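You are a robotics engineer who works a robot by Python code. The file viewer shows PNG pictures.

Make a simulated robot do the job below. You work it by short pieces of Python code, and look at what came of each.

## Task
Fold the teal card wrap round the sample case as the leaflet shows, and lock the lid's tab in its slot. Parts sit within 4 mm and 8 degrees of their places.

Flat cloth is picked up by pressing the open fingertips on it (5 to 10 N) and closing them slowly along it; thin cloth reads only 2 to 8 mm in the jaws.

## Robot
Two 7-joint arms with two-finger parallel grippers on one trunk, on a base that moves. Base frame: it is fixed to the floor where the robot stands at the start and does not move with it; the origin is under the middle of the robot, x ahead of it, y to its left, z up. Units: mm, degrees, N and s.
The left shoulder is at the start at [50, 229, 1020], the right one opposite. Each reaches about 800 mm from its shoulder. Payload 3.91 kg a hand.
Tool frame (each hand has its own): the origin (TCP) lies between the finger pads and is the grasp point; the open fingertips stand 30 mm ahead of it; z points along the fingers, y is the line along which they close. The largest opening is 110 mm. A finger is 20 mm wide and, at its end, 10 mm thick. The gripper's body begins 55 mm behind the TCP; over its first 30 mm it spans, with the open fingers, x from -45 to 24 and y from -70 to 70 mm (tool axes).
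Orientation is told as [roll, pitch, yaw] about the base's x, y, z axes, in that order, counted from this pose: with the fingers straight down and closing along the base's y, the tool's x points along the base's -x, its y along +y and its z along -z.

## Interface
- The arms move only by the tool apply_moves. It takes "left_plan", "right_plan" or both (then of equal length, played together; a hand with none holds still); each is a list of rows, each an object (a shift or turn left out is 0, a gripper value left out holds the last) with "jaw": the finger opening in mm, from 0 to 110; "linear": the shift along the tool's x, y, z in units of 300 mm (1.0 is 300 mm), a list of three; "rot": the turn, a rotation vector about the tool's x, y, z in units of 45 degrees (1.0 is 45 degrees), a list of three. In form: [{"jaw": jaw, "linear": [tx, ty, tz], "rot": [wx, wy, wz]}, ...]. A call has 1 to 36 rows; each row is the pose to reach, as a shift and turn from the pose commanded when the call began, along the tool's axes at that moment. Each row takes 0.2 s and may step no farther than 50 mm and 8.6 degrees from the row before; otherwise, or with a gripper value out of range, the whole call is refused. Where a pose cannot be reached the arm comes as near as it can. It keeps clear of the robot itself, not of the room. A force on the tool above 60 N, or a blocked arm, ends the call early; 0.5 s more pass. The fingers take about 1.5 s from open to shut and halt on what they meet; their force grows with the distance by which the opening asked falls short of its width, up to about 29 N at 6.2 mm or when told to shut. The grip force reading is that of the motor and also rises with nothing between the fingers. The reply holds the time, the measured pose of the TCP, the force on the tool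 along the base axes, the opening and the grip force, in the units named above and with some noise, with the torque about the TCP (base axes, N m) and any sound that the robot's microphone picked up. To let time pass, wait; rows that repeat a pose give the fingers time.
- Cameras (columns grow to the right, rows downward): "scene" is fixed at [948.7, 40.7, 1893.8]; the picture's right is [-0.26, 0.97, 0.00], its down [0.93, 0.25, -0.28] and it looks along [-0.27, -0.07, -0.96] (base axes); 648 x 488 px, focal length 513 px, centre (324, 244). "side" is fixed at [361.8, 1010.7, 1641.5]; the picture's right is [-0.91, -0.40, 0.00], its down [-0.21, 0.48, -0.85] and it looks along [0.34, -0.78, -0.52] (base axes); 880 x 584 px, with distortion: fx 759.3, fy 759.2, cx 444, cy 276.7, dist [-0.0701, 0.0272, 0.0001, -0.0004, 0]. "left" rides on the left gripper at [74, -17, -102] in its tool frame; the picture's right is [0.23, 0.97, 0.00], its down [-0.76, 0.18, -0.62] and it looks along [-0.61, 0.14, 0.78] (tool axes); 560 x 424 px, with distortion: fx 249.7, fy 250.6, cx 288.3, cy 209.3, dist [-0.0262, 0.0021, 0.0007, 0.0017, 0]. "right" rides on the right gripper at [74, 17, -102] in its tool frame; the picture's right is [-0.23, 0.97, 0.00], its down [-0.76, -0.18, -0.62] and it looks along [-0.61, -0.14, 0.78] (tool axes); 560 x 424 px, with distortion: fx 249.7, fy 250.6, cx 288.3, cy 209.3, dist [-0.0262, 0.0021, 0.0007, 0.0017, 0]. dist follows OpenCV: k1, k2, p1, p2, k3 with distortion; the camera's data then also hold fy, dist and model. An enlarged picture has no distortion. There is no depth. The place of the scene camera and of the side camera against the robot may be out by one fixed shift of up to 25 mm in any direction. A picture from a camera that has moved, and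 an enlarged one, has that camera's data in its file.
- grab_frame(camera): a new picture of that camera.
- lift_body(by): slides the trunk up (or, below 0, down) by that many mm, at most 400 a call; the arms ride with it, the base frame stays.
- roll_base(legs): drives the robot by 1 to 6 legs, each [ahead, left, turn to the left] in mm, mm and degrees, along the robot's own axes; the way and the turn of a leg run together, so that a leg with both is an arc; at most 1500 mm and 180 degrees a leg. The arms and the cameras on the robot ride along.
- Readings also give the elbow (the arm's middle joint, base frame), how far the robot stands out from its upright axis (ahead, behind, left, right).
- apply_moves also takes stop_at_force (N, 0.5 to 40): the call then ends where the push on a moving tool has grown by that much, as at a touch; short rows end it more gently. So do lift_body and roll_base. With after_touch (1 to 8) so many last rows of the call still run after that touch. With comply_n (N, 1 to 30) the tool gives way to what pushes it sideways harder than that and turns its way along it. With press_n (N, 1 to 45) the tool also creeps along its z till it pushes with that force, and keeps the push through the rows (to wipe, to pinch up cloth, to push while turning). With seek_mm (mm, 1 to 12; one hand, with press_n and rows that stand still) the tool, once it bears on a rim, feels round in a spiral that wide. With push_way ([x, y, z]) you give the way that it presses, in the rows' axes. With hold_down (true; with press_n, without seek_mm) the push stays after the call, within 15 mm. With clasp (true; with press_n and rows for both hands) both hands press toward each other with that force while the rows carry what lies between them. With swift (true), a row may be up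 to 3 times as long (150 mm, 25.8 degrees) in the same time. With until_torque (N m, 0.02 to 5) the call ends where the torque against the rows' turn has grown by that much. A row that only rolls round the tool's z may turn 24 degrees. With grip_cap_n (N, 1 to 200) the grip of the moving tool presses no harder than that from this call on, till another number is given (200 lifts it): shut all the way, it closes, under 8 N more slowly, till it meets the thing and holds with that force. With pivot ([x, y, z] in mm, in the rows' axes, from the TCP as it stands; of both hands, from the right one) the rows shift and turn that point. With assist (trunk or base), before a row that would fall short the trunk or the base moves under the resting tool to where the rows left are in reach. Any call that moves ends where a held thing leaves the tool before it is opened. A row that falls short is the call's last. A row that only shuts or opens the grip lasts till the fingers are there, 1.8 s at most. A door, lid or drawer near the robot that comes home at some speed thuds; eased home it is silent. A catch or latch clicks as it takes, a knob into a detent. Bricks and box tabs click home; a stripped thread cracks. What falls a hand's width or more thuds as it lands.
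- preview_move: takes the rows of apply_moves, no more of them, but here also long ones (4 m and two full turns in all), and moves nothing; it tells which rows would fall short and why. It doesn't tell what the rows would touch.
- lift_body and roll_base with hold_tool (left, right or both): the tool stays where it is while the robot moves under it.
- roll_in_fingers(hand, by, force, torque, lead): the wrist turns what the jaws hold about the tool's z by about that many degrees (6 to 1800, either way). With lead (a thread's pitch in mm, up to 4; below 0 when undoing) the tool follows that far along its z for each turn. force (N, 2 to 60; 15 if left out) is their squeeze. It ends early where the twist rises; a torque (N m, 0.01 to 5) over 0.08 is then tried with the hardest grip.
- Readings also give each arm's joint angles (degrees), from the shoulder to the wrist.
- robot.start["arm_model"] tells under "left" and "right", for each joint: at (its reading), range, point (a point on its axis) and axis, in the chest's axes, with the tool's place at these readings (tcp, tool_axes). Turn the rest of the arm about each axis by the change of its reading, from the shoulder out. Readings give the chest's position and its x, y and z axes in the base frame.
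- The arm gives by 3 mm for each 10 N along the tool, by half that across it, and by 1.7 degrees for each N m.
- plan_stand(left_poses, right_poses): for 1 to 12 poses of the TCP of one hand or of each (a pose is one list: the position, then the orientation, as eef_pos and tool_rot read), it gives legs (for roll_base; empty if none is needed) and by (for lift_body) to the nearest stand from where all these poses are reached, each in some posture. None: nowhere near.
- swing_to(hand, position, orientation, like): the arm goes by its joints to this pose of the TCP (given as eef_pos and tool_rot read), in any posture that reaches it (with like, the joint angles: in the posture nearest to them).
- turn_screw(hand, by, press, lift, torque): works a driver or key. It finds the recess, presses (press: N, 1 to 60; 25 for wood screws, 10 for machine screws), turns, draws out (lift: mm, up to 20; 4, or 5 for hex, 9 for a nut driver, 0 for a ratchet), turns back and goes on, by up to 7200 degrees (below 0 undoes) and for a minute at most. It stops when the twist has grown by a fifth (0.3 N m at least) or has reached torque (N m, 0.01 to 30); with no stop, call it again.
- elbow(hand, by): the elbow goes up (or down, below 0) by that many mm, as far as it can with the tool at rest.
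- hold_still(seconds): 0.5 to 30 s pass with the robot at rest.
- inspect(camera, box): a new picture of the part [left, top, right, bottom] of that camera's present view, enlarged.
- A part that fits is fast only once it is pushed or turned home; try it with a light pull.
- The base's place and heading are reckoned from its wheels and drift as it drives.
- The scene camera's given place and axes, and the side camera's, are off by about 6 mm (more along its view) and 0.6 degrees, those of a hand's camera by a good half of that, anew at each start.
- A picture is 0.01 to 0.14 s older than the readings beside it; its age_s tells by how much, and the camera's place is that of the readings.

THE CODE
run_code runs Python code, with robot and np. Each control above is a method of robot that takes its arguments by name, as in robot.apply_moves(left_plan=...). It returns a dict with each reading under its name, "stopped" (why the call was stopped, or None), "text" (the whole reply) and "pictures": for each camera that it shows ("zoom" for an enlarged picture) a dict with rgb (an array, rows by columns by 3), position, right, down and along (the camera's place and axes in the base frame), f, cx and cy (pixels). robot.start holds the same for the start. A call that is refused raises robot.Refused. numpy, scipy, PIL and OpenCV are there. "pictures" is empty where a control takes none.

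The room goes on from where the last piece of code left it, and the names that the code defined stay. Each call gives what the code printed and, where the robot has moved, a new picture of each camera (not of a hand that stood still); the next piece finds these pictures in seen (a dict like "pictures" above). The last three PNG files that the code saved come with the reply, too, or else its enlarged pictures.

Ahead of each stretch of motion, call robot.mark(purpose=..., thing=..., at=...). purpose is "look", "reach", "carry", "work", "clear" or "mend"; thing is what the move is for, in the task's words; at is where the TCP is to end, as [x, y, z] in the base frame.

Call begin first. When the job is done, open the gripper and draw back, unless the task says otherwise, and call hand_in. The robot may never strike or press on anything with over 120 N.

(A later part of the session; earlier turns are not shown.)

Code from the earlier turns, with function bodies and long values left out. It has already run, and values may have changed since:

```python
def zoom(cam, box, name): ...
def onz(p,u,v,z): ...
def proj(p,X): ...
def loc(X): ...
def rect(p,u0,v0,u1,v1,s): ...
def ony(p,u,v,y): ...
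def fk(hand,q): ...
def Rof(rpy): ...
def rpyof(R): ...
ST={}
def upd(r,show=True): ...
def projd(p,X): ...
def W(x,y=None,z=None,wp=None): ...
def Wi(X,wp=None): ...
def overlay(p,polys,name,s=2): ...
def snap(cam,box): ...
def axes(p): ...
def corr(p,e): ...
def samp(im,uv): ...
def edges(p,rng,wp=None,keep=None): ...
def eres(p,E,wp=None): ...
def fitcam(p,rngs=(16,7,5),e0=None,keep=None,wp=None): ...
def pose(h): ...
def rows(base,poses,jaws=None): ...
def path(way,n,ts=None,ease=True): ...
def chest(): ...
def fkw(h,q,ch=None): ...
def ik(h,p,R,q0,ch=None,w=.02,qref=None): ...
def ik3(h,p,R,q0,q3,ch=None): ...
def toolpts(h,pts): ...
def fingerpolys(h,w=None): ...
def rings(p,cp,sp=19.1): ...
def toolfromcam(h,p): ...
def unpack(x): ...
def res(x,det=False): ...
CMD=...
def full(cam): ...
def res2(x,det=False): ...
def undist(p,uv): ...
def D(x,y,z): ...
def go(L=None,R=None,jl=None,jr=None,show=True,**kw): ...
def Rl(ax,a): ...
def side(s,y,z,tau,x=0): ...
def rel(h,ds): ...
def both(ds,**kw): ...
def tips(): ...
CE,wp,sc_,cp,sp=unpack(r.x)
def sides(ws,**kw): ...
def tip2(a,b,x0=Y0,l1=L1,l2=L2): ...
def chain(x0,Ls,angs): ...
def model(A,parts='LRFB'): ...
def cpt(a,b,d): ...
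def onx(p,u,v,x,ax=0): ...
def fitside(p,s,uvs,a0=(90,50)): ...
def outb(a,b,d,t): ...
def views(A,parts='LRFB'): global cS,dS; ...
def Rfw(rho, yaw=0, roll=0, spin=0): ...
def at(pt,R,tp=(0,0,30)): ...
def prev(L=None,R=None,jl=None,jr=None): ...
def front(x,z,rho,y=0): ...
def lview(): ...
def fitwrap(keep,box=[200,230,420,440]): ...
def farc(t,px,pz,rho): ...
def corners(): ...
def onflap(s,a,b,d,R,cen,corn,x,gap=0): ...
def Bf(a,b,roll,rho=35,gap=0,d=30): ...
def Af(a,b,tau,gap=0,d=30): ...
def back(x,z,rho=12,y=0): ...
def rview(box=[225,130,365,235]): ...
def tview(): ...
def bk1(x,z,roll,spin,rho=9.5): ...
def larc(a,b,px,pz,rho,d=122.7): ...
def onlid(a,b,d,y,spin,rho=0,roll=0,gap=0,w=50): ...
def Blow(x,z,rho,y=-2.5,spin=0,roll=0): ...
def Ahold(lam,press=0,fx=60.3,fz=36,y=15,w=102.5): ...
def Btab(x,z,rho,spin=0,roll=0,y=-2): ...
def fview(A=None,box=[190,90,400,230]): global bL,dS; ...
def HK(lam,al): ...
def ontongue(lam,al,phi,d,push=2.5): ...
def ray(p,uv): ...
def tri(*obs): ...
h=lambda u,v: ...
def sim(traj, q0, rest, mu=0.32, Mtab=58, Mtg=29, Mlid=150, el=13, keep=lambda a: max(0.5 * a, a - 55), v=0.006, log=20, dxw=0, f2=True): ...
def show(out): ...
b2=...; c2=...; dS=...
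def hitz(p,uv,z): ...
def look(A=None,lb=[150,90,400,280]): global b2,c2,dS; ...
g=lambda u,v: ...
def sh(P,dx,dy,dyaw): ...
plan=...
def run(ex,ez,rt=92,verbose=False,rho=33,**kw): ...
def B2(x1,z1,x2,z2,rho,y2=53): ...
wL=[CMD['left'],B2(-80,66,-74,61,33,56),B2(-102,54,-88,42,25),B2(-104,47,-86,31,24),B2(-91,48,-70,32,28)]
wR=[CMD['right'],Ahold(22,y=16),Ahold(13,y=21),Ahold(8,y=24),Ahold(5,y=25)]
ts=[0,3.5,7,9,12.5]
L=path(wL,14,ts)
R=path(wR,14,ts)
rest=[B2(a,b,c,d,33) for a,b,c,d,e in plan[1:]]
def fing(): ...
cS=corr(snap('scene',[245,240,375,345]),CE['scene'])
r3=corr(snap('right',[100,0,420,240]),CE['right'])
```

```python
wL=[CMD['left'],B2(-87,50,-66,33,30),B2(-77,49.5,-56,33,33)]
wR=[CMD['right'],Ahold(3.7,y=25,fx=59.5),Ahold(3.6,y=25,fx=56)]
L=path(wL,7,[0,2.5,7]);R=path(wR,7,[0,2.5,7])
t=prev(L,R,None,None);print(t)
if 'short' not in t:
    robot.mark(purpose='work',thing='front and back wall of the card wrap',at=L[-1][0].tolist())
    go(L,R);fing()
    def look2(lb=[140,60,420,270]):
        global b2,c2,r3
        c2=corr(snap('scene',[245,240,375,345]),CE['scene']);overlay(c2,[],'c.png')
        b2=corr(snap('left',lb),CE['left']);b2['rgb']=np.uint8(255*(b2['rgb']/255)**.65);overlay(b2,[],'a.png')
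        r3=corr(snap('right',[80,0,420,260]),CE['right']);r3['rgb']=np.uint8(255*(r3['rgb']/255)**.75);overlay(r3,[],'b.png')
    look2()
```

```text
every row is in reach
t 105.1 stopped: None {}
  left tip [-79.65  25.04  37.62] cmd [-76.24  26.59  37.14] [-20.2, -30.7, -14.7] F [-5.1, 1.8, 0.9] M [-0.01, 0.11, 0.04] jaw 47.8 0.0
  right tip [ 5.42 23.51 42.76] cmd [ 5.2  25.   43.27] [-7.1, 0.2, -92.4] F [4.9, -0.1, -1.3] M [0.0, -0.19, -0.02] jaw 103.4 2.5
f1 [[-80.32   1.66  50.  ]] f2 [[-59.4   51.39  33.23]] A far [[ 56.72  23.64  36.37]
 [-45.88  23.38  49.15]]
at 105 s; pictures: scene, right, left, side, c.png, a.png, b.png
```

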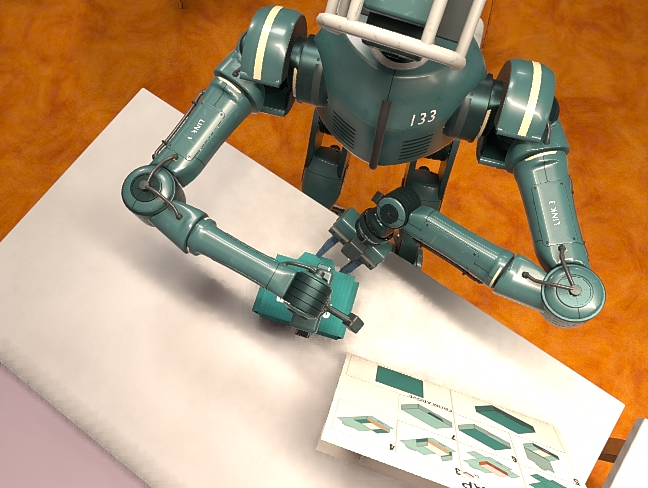

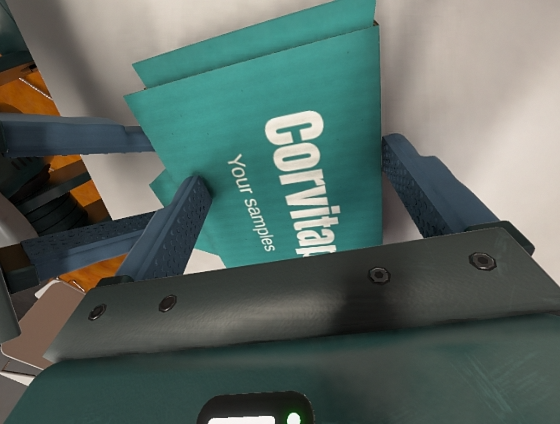

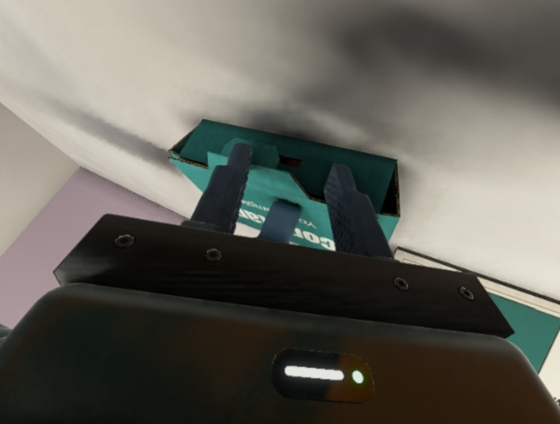

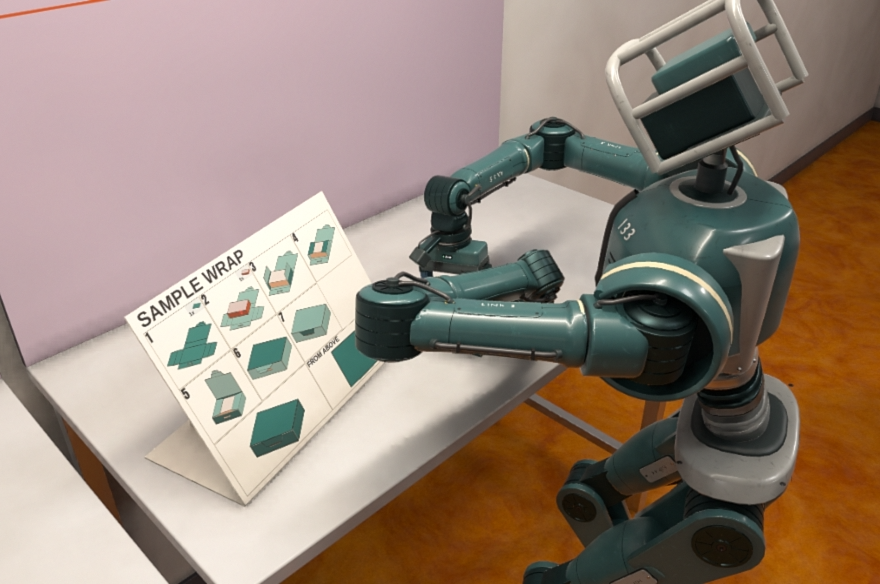

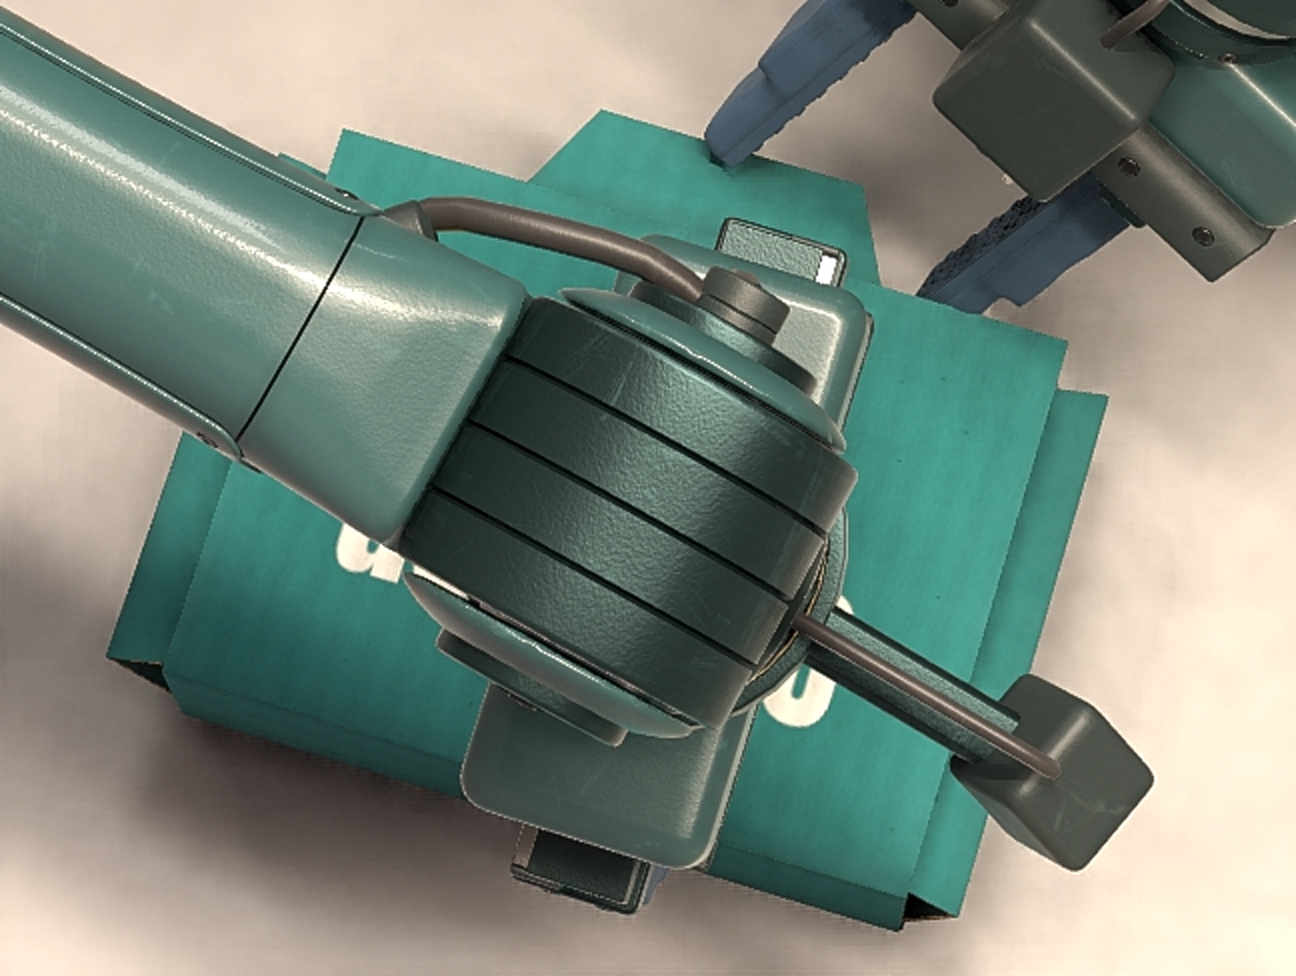

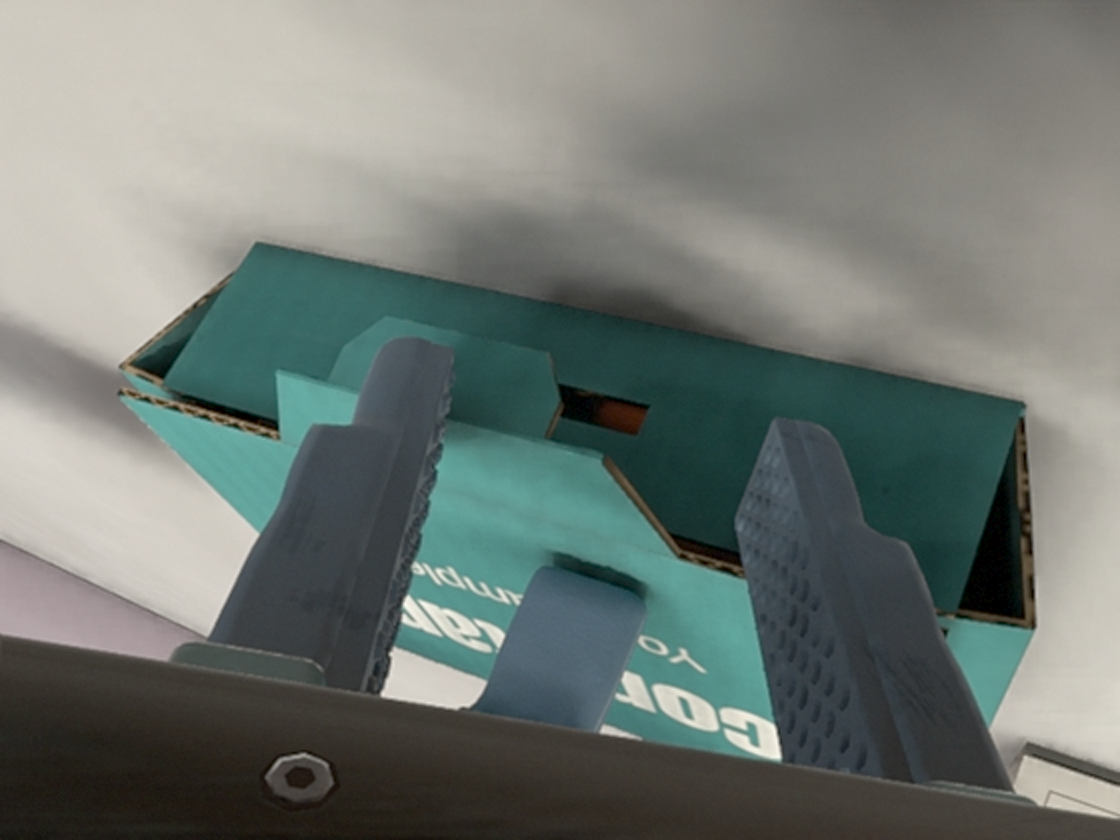

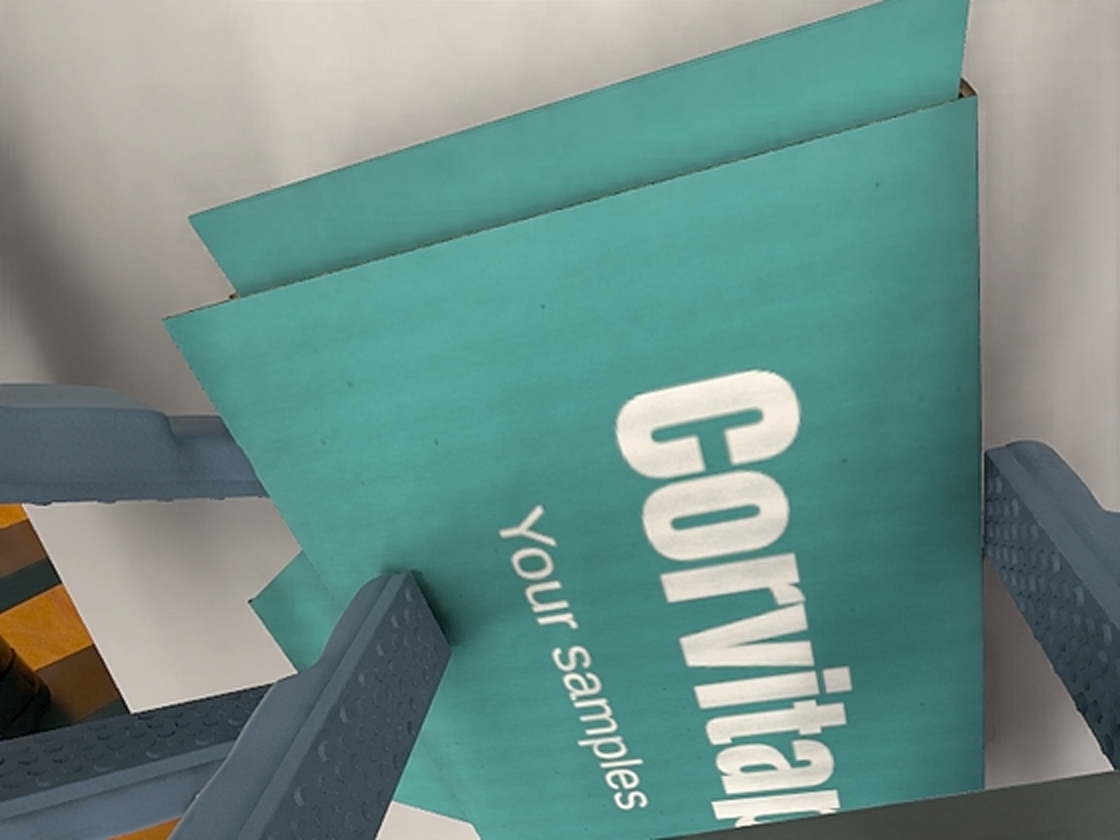

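```python
for n,a,b in [('tab hinge L',(881,284),(677,557)),('knuckle L',(862,184),(602,457)),('tab hinge R',(530,183),(280,441)),('knuckle R',(602,109),(277,371)),('lid corner R',(343,128),(118,393)),('side top L',(1108,397),(1034,626))]:
    print(n,tri((c2,h(*a)),(b2,h(*b))))
print('front hinge',hitz(b2,h(256,242),-1.6),hitz(b2,h(1023,403),-1.6))
print('fw top',hitz(b2,h(164,383),40.3),hitz(b2,h(957,612),40.3))
print('back bottom',hitz(c2,h(186,714),-1.6),hitz(c2,h(898,931),-1.6),'back top',hitz(c2,h(169,686),43),hitz(c2,h(905,893),43))
print('lid corner L',tri((c2,h(1066,342)),(r3,h(162,320))),'knuckle L',tri((c2,h(862,184)),(r3,h(248,601))))
def hitx(p,uv,x):
    o,d=ray(p,uv);o_=Wi(o);d_=Wi(o+d)-o_;return o_+d_*(x-o_[0])/d_[0]
print('slot L',hitx(b2,h(650,405),-60.3),hitx(b2,h(638,434),-60.2))
```

```text
tab hinge L (array([-65.61,  39.61,  46.06]), array([0.5, 0.5]))
knuckle L (array([-85.83,  29.28,  44.42]), array([0.8, 0.8]))
tab hinge R (array([-64.2 , -39.65,  46.  ]), array([0.2, 0.2]))
knuckle R (array([-84.91, -29.96,  44.23]), array([0.5, 0.5]))
lid corner R (array([-63.4 , -81.94,  45.77]), array([0.7, 0.7]))
side top L (array([-58.82,  92.63,  36.58]), array([0., 0.]))
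front hinge [-59.38 -80.65  -1.6 ] [-60.93  81.55  -1.6 ]
fw top [-62.58 -73.5   40.3 ] [-63.22  81.84  40.3 ]
back bottom [ 61.42 -80.06  -1.6 ] [59.36 82.65 -1.6 ] back top [ 61.52 -78.16  43.  ] [56.13 82.07 43.  ]
lid corner L (array([-64.99,  81.08,  48.44]), array([0.4, 0.4])) knuckle L (array([-86.3 ,  29.15,  45.1 ]), array([0.6, 0.6]))
slot L [-60.3   21.99  15.92] [-60.2   22.42  22.39]
at 105 s; pictures: none, as the robot has not moved
```

```python
wL=[CMD['left'],B2(-76.5,38,-56,33,32),B2(-73.3,32.8,-55.5,34,30),B2(-69.5,31.3,-55,35.3,29)]
L=path(wL,10,[0,4.5,7.3,10])
t=prev(L,None,None,None);print(t)
if 'short' not in t:
    robot.mark(purpose='work',thing="lid's tab",at=L[-1][0].tolist())
    go(L,None);fing();look2()
```

```text
every row is in reach
t 107.4 stopped: None {}
  left tip [-76.27  24.2   26.96] cmd [-71.58  24.74  28.2 ] [4.1, -28.6, -19.5] F [-6.0, 1.1, -0.2] M [-0.18, 0.18, 0.11] jaw 47.9 0.4
  right tip [ 5.69 23.11 42.15] cmd [ 5.2  25.   43.27] [-7.0, 0.0, -92.4] F [5.1, -1.4, 0.6] M [-0.07, -0.22, -0.01] jaw 103.4 2.5
f1 [[-74.21  -1.98  30.21]] f2 [[-59.6   52.48  33.75]] A far [[ 57.    23.22  35.85]
 [-45.63  23.01  48.46]]
at 107 s; pictures: scene, left, side, c.png, a.png, b.png
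```

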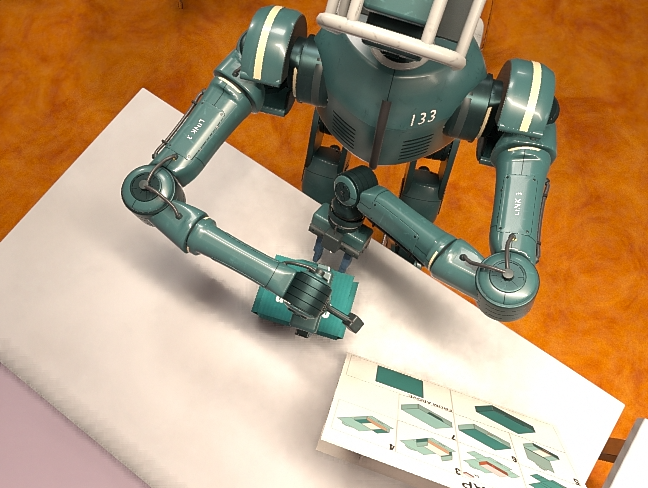

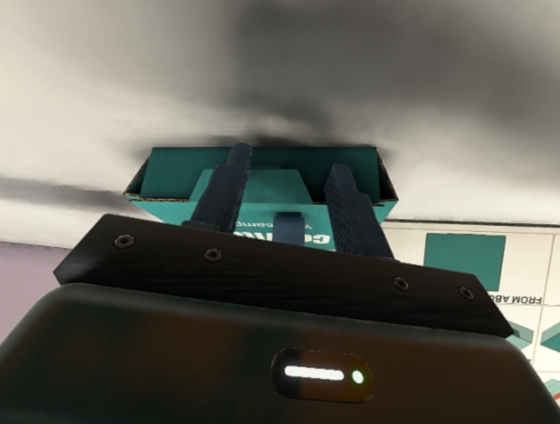

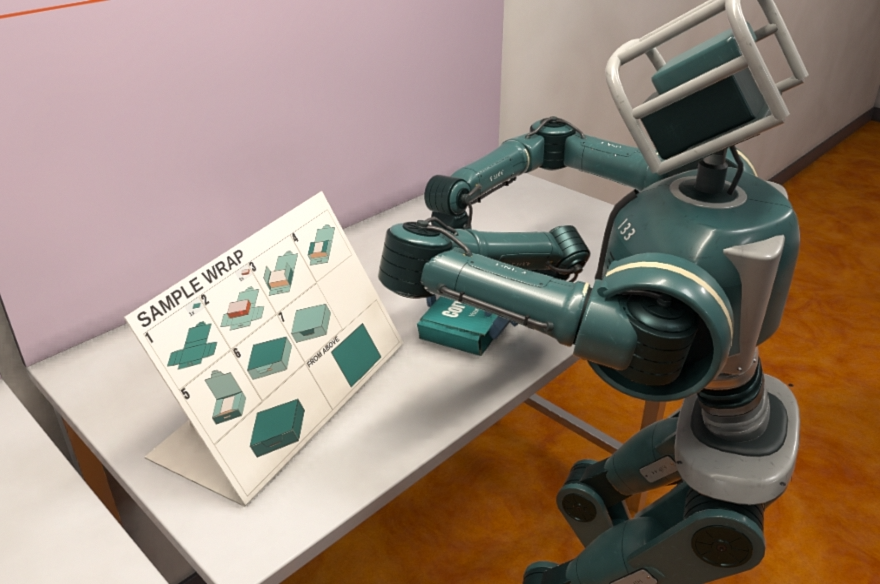

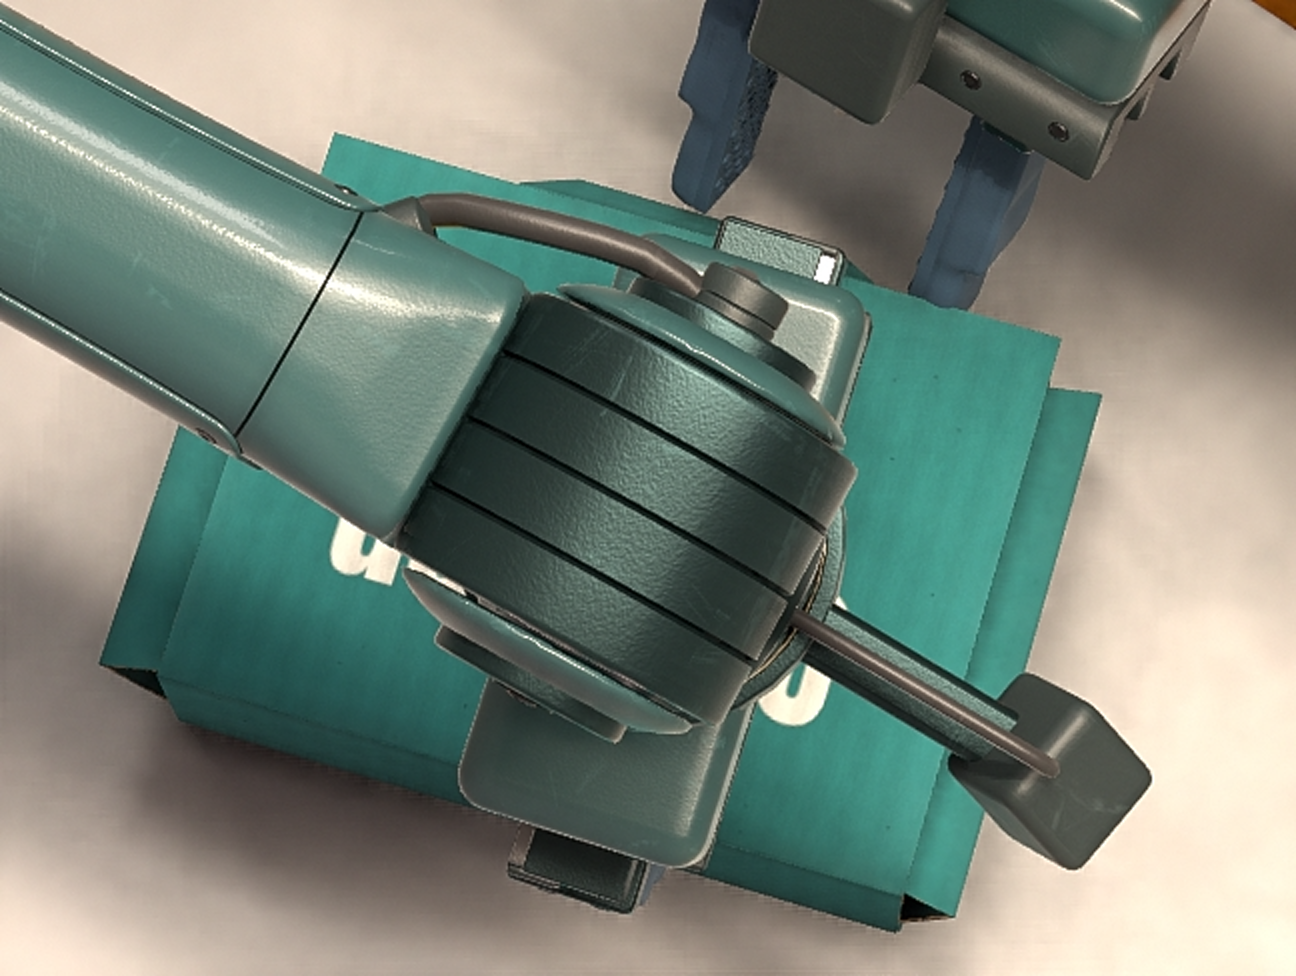

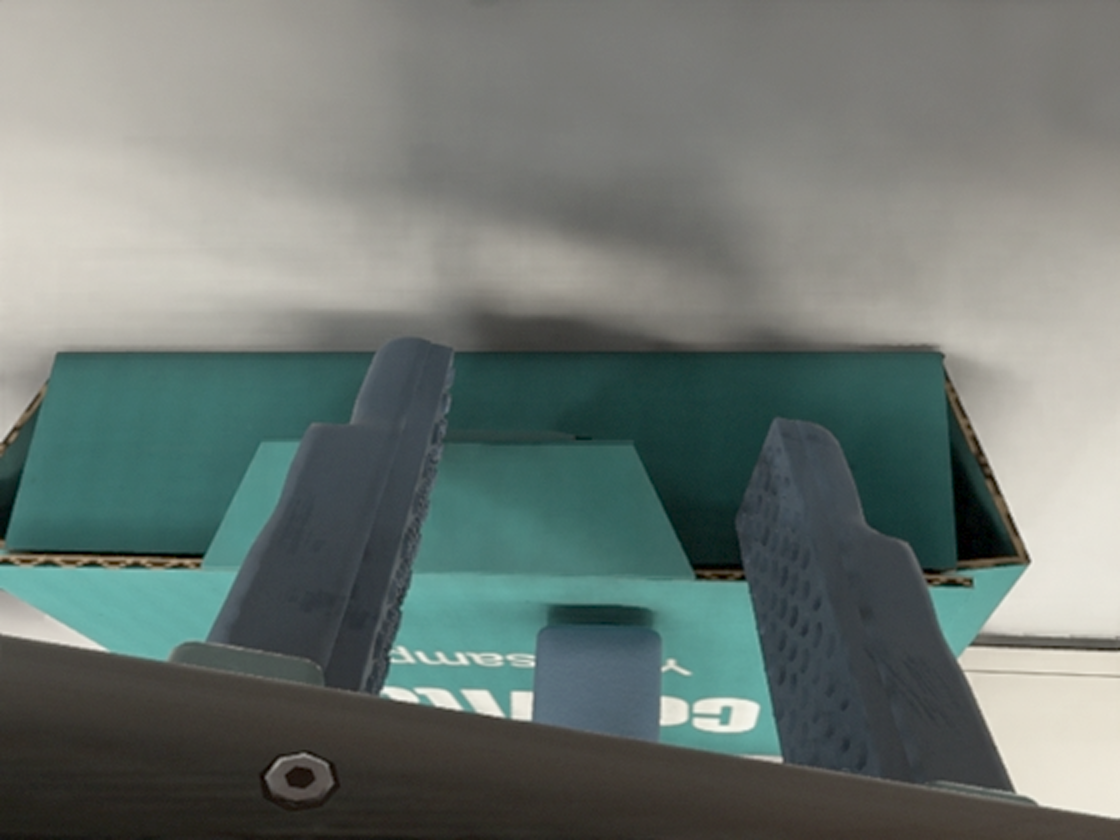

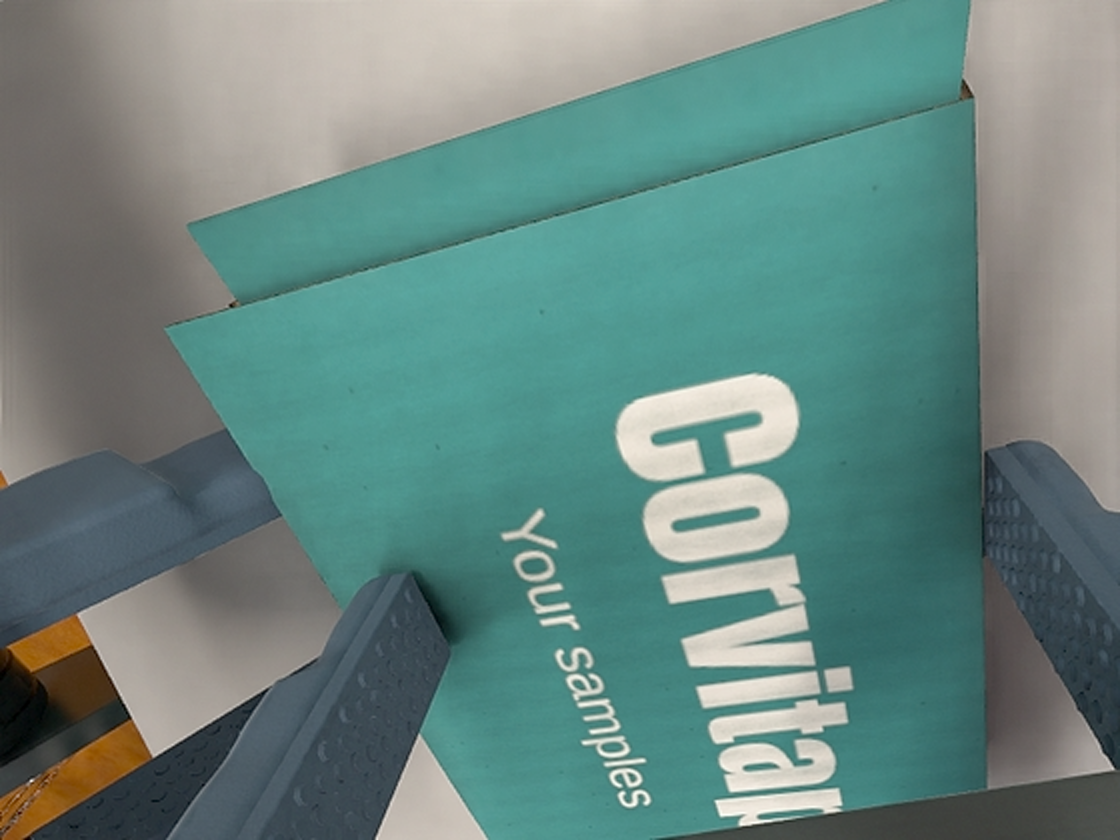

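```python
for n,a,b in [('tab hinge R',(521,184),(202,569)),('knuckle R',(580,180),(261,441)),('lid corner L',(1060,339),(973,586)),('side top L',(1101,395),(1029,564))]:
    print(n,tri((c2,h(*a)),(b2,h(*b))))
print('front hinge',hitz(b2,h(57,352),-1.6),hitz(b2,h(943,354),-1.6))
print('cam',Wi(np.array(b2['position'])))
b4=corr(snap('left',[245,150,335,218]),CE['left']);b4['rgb']=np.uint8(255*(b4['rgb']/255)**.55);overlay(b4,[],'a.png')
d4=corr(snap('side',[455,290,535,360]),CE['side']);d4['rgb']=np.uint8(255*(d4['rgb']/255)**.55);overlay(d4,[],'b.png',1.5)
```

```text
tab hinge R (array([-63.4 , -41.11,  45.48]), array([0.6, 0.6]))
knuckle R (array([-72.46, -31.37,  27.1 ]), array([0.7, 0.7]))
lid corner L (array([-65.57,  79.22,  46.73]), array([0., 0.]))
side top L (array([-58.08,  90.84,  39.35]), array([0.2, 0.2]))
front hinge [-57.15 -81.63  -1.6 ] [-57.05  81.19  -1.6 ]
cam [-201.63   34.93  108.1 ]
at 107 s; pictures: a.png, b.png
```

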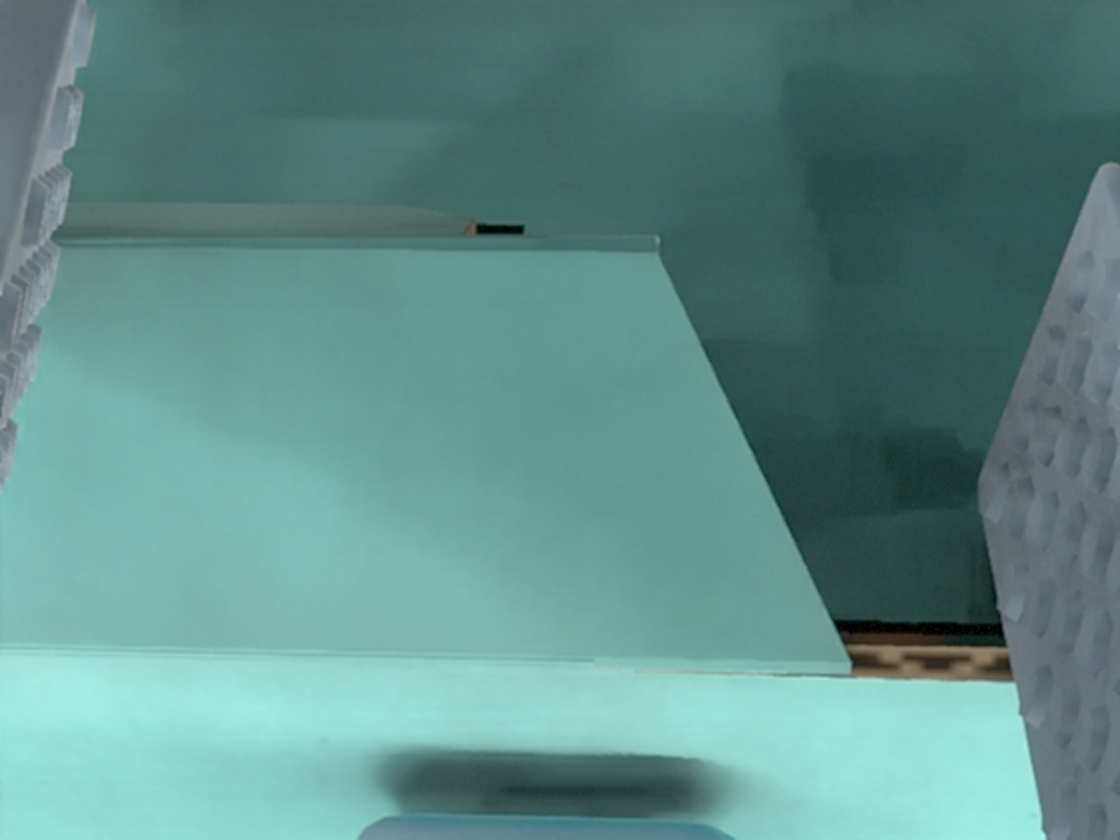

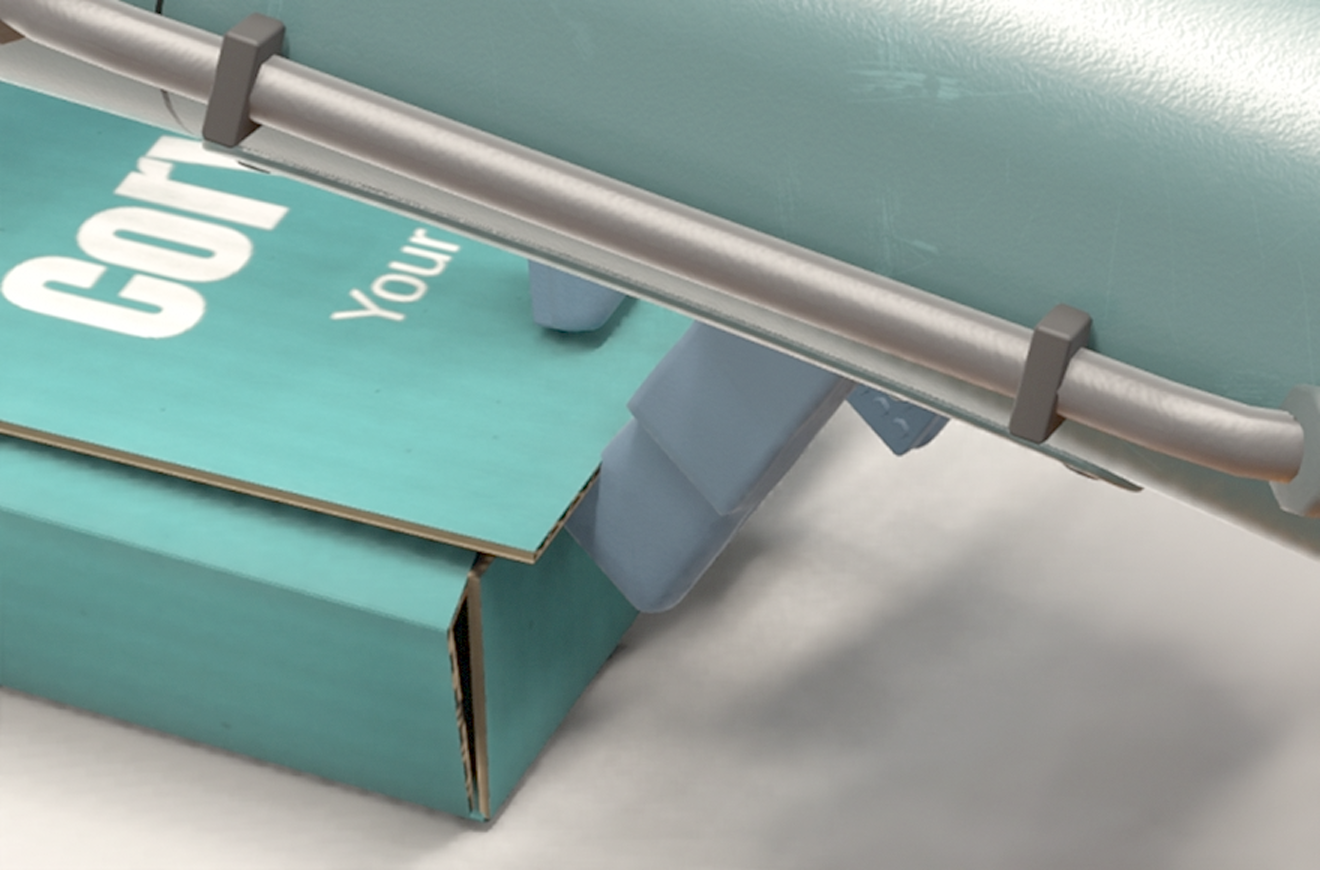

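```python
wL=[CMD['left'],B2(-69,33.8,-55,36.8,26.5),B2(-63.3,33,-54.7,36.6,26)]
L=path(wL,7,[0,2.6,7])
robot.mark(purpose='work',thing="lid's tab",at=L[-1][0].tolist())
go(L,None);fing();look2()
b4=corr(snap('left',[245,145,345,220]),CE['left']);b4['rgb']=np.uint8(255*(b4['rgb']/255)**.55);overlay(b4,[],'c.png')
d4=corr(snap('side',[455,290,535,360]),CE['side']);d4['rgb']=np.uint8(255*(d4['rgb']/255)**.55);overlay(d4,[],'b.png',1.5)
```

```text
t 108.9 stopped: None {}
  left tip [-72.71  23.6   30.94] cmd [-68.41  23.09  30.19] [3.8, -25.6, -13.2] F [-7.3, 1.1, -1.1] M [0.02, 0.15, 0.08] jaw 47.9 1.1
  right tip [ 5.94 23.02 41.76] cmd [ 5.2  25.   43.27] [-7.1, 0.0, -92.3] F [7.5, -2.0, -0.3] M [-0.03, -0.09, 0.05] jaw 103.8 4.0
f1 [[-67.69  -2.23  33.79]] f2 [[-58.83  53.47  37.17]] A far [[ 57.44  23.22  35.35]
 [-45.56  22.82  48.18]]
at 109 s; pictures: scene, left, side, a.png, c.png, b.png
```

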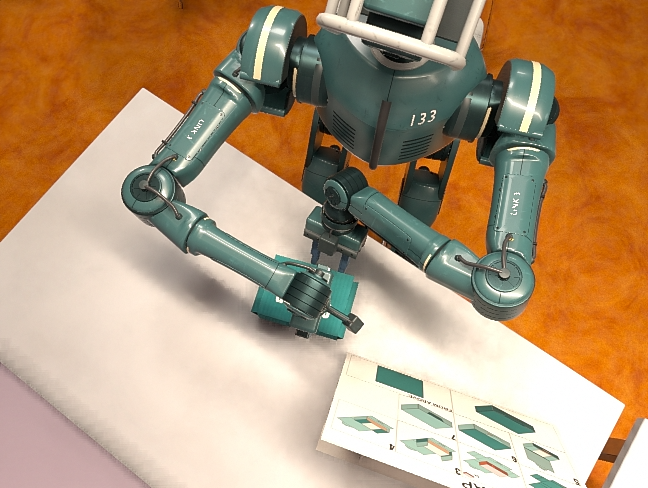

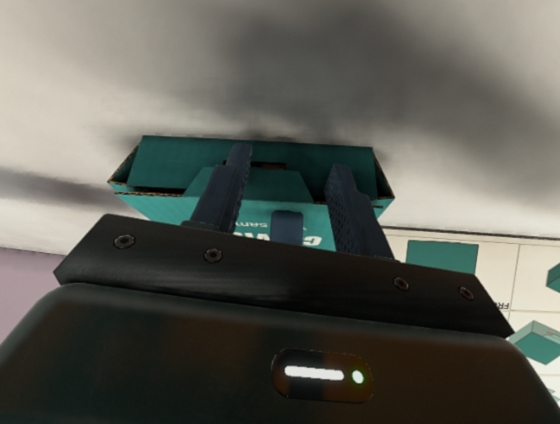

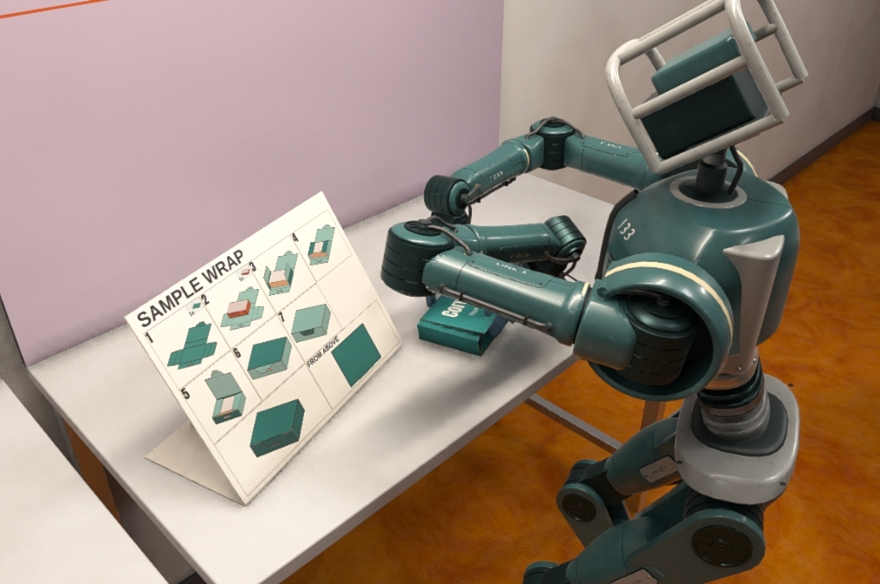

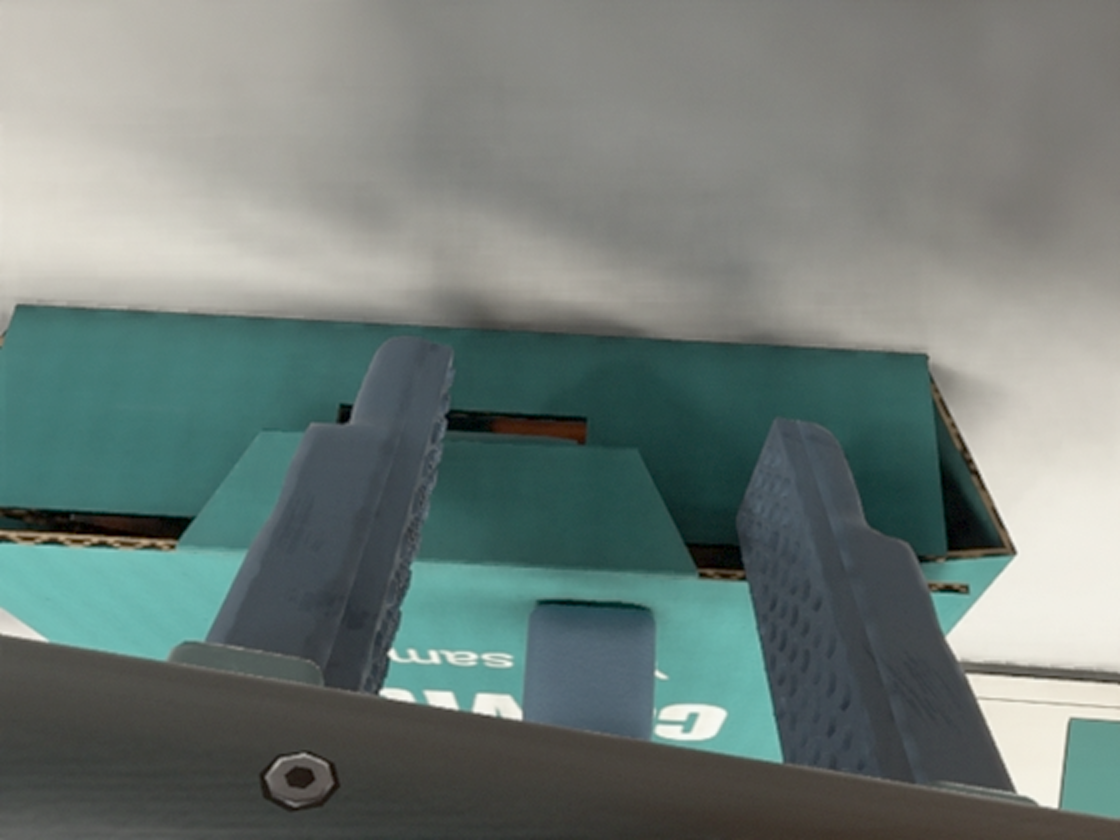

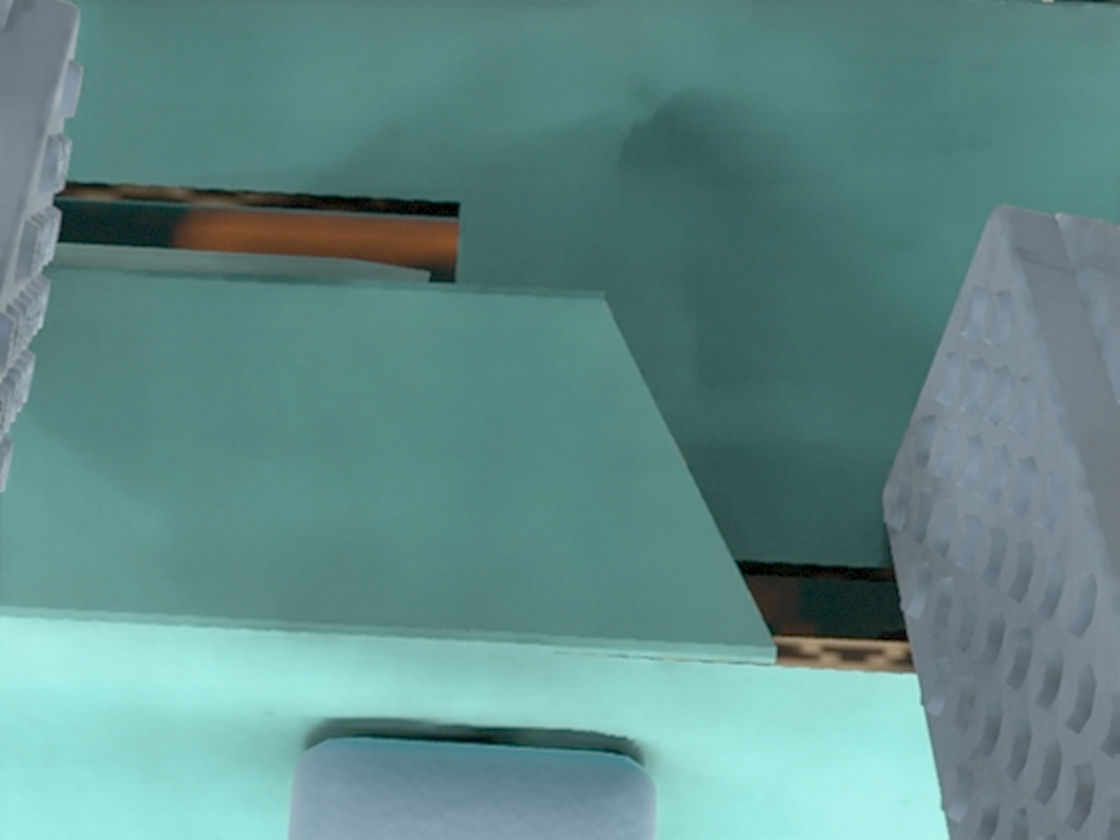

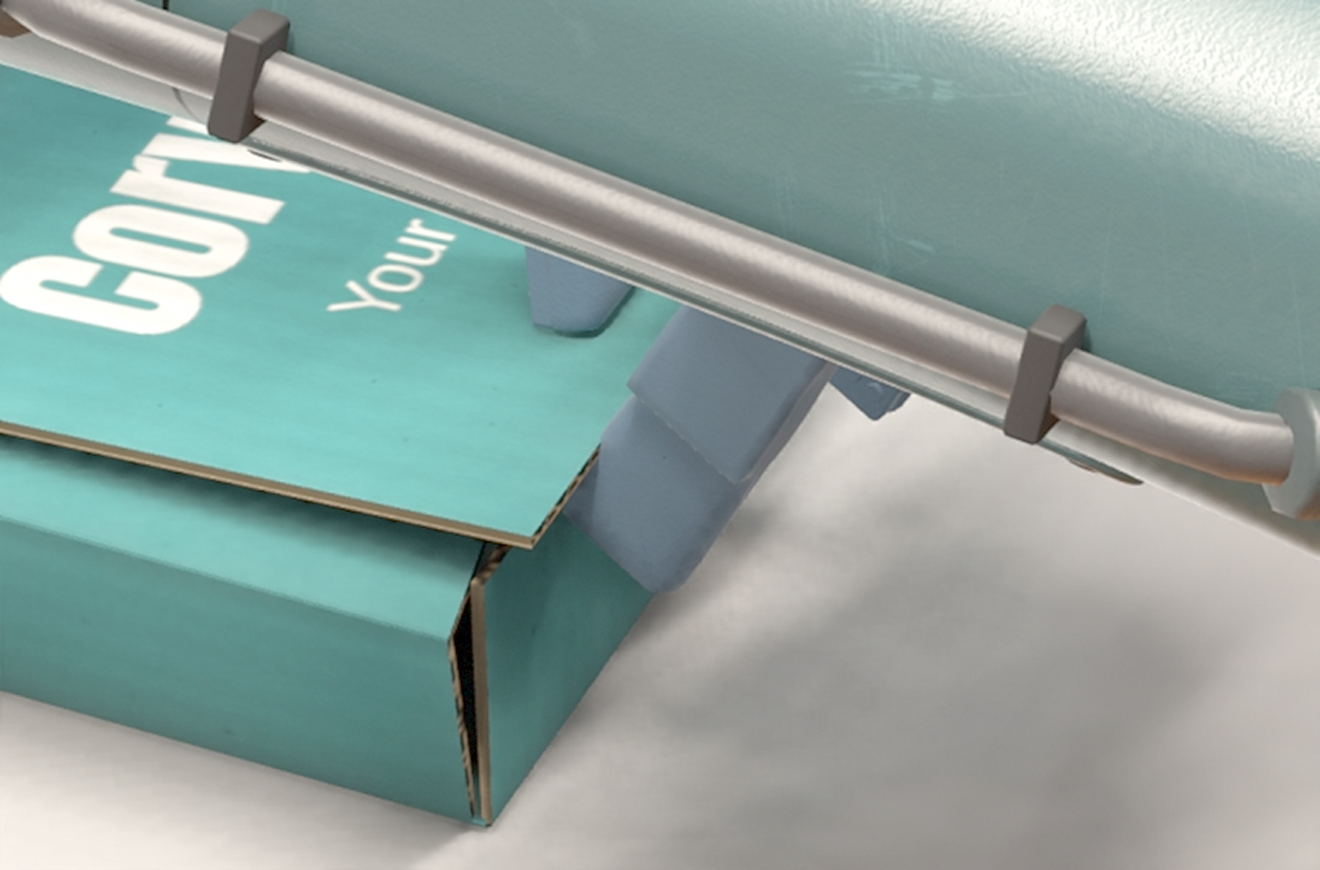

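```python
L=path([CMD['left'],B2(-63,28.5,-55.5,31,26),B2(-62,25.5,-56.7,27.5,26)],7,[0,3.5,7])
R=path([CMD['right'],Ahold(1.8,y=25,fx=56),Ahold(0,.5,y=25,fx=56)],7,[0,3.5,7])
robot.mark(purpose='work',thing="lid's tab",at=L[-1][0].tolist())
r=go(L,R);fing();look2()
print([l for l in r['text'].split('\n') if 'sound' in l.lower() or 'click' in l.lower() or 'hear' in l.lower()])
def look3():
    global b4,d4
    b4=corr(snap('left',[245,145,345,220]),CE['left']);b4['rgb']=np.uint8(255*(b4['rgb']/255)**.55);overlay(b4,[],'c.png')
    d4=corr(snap('side',[408,285,528,365]),CE['side']);d4['rgb']=np.uint8(255*(d4['rgb']/255)**.55);overlay(d4,[],'b.png',1.5)
look3()
```

```text
t 110.7 stopped: None {}
  left tip [-71.21  20.62  18.87] cmd [-68.64  22.16  21.99] [2.3, -25.9, -9.0] F [-3.8, 0.4, -0.3] M [0.02, 0.03, -0.02] jaw 48.0 0.0
  right tip [ 5.96 23.06 39.79] cmd [ 4.85 25.   39.75] [-3.6, 0.2, -92.5] F [4.2, -1.0, 1.7] M [-0.01, 0.03, 0.02] jaw 103.3 2.2
f1 [[-64.6   -4.77  22.35]] f2 [[-59.22  51.44  24.39]] A far [[ 57.51  23.09  36.55]
 [-45.58  23.03  43.03]]
[]
at 111 s; pictures: scene, right, left, side, a.png, c.png, b.png
```

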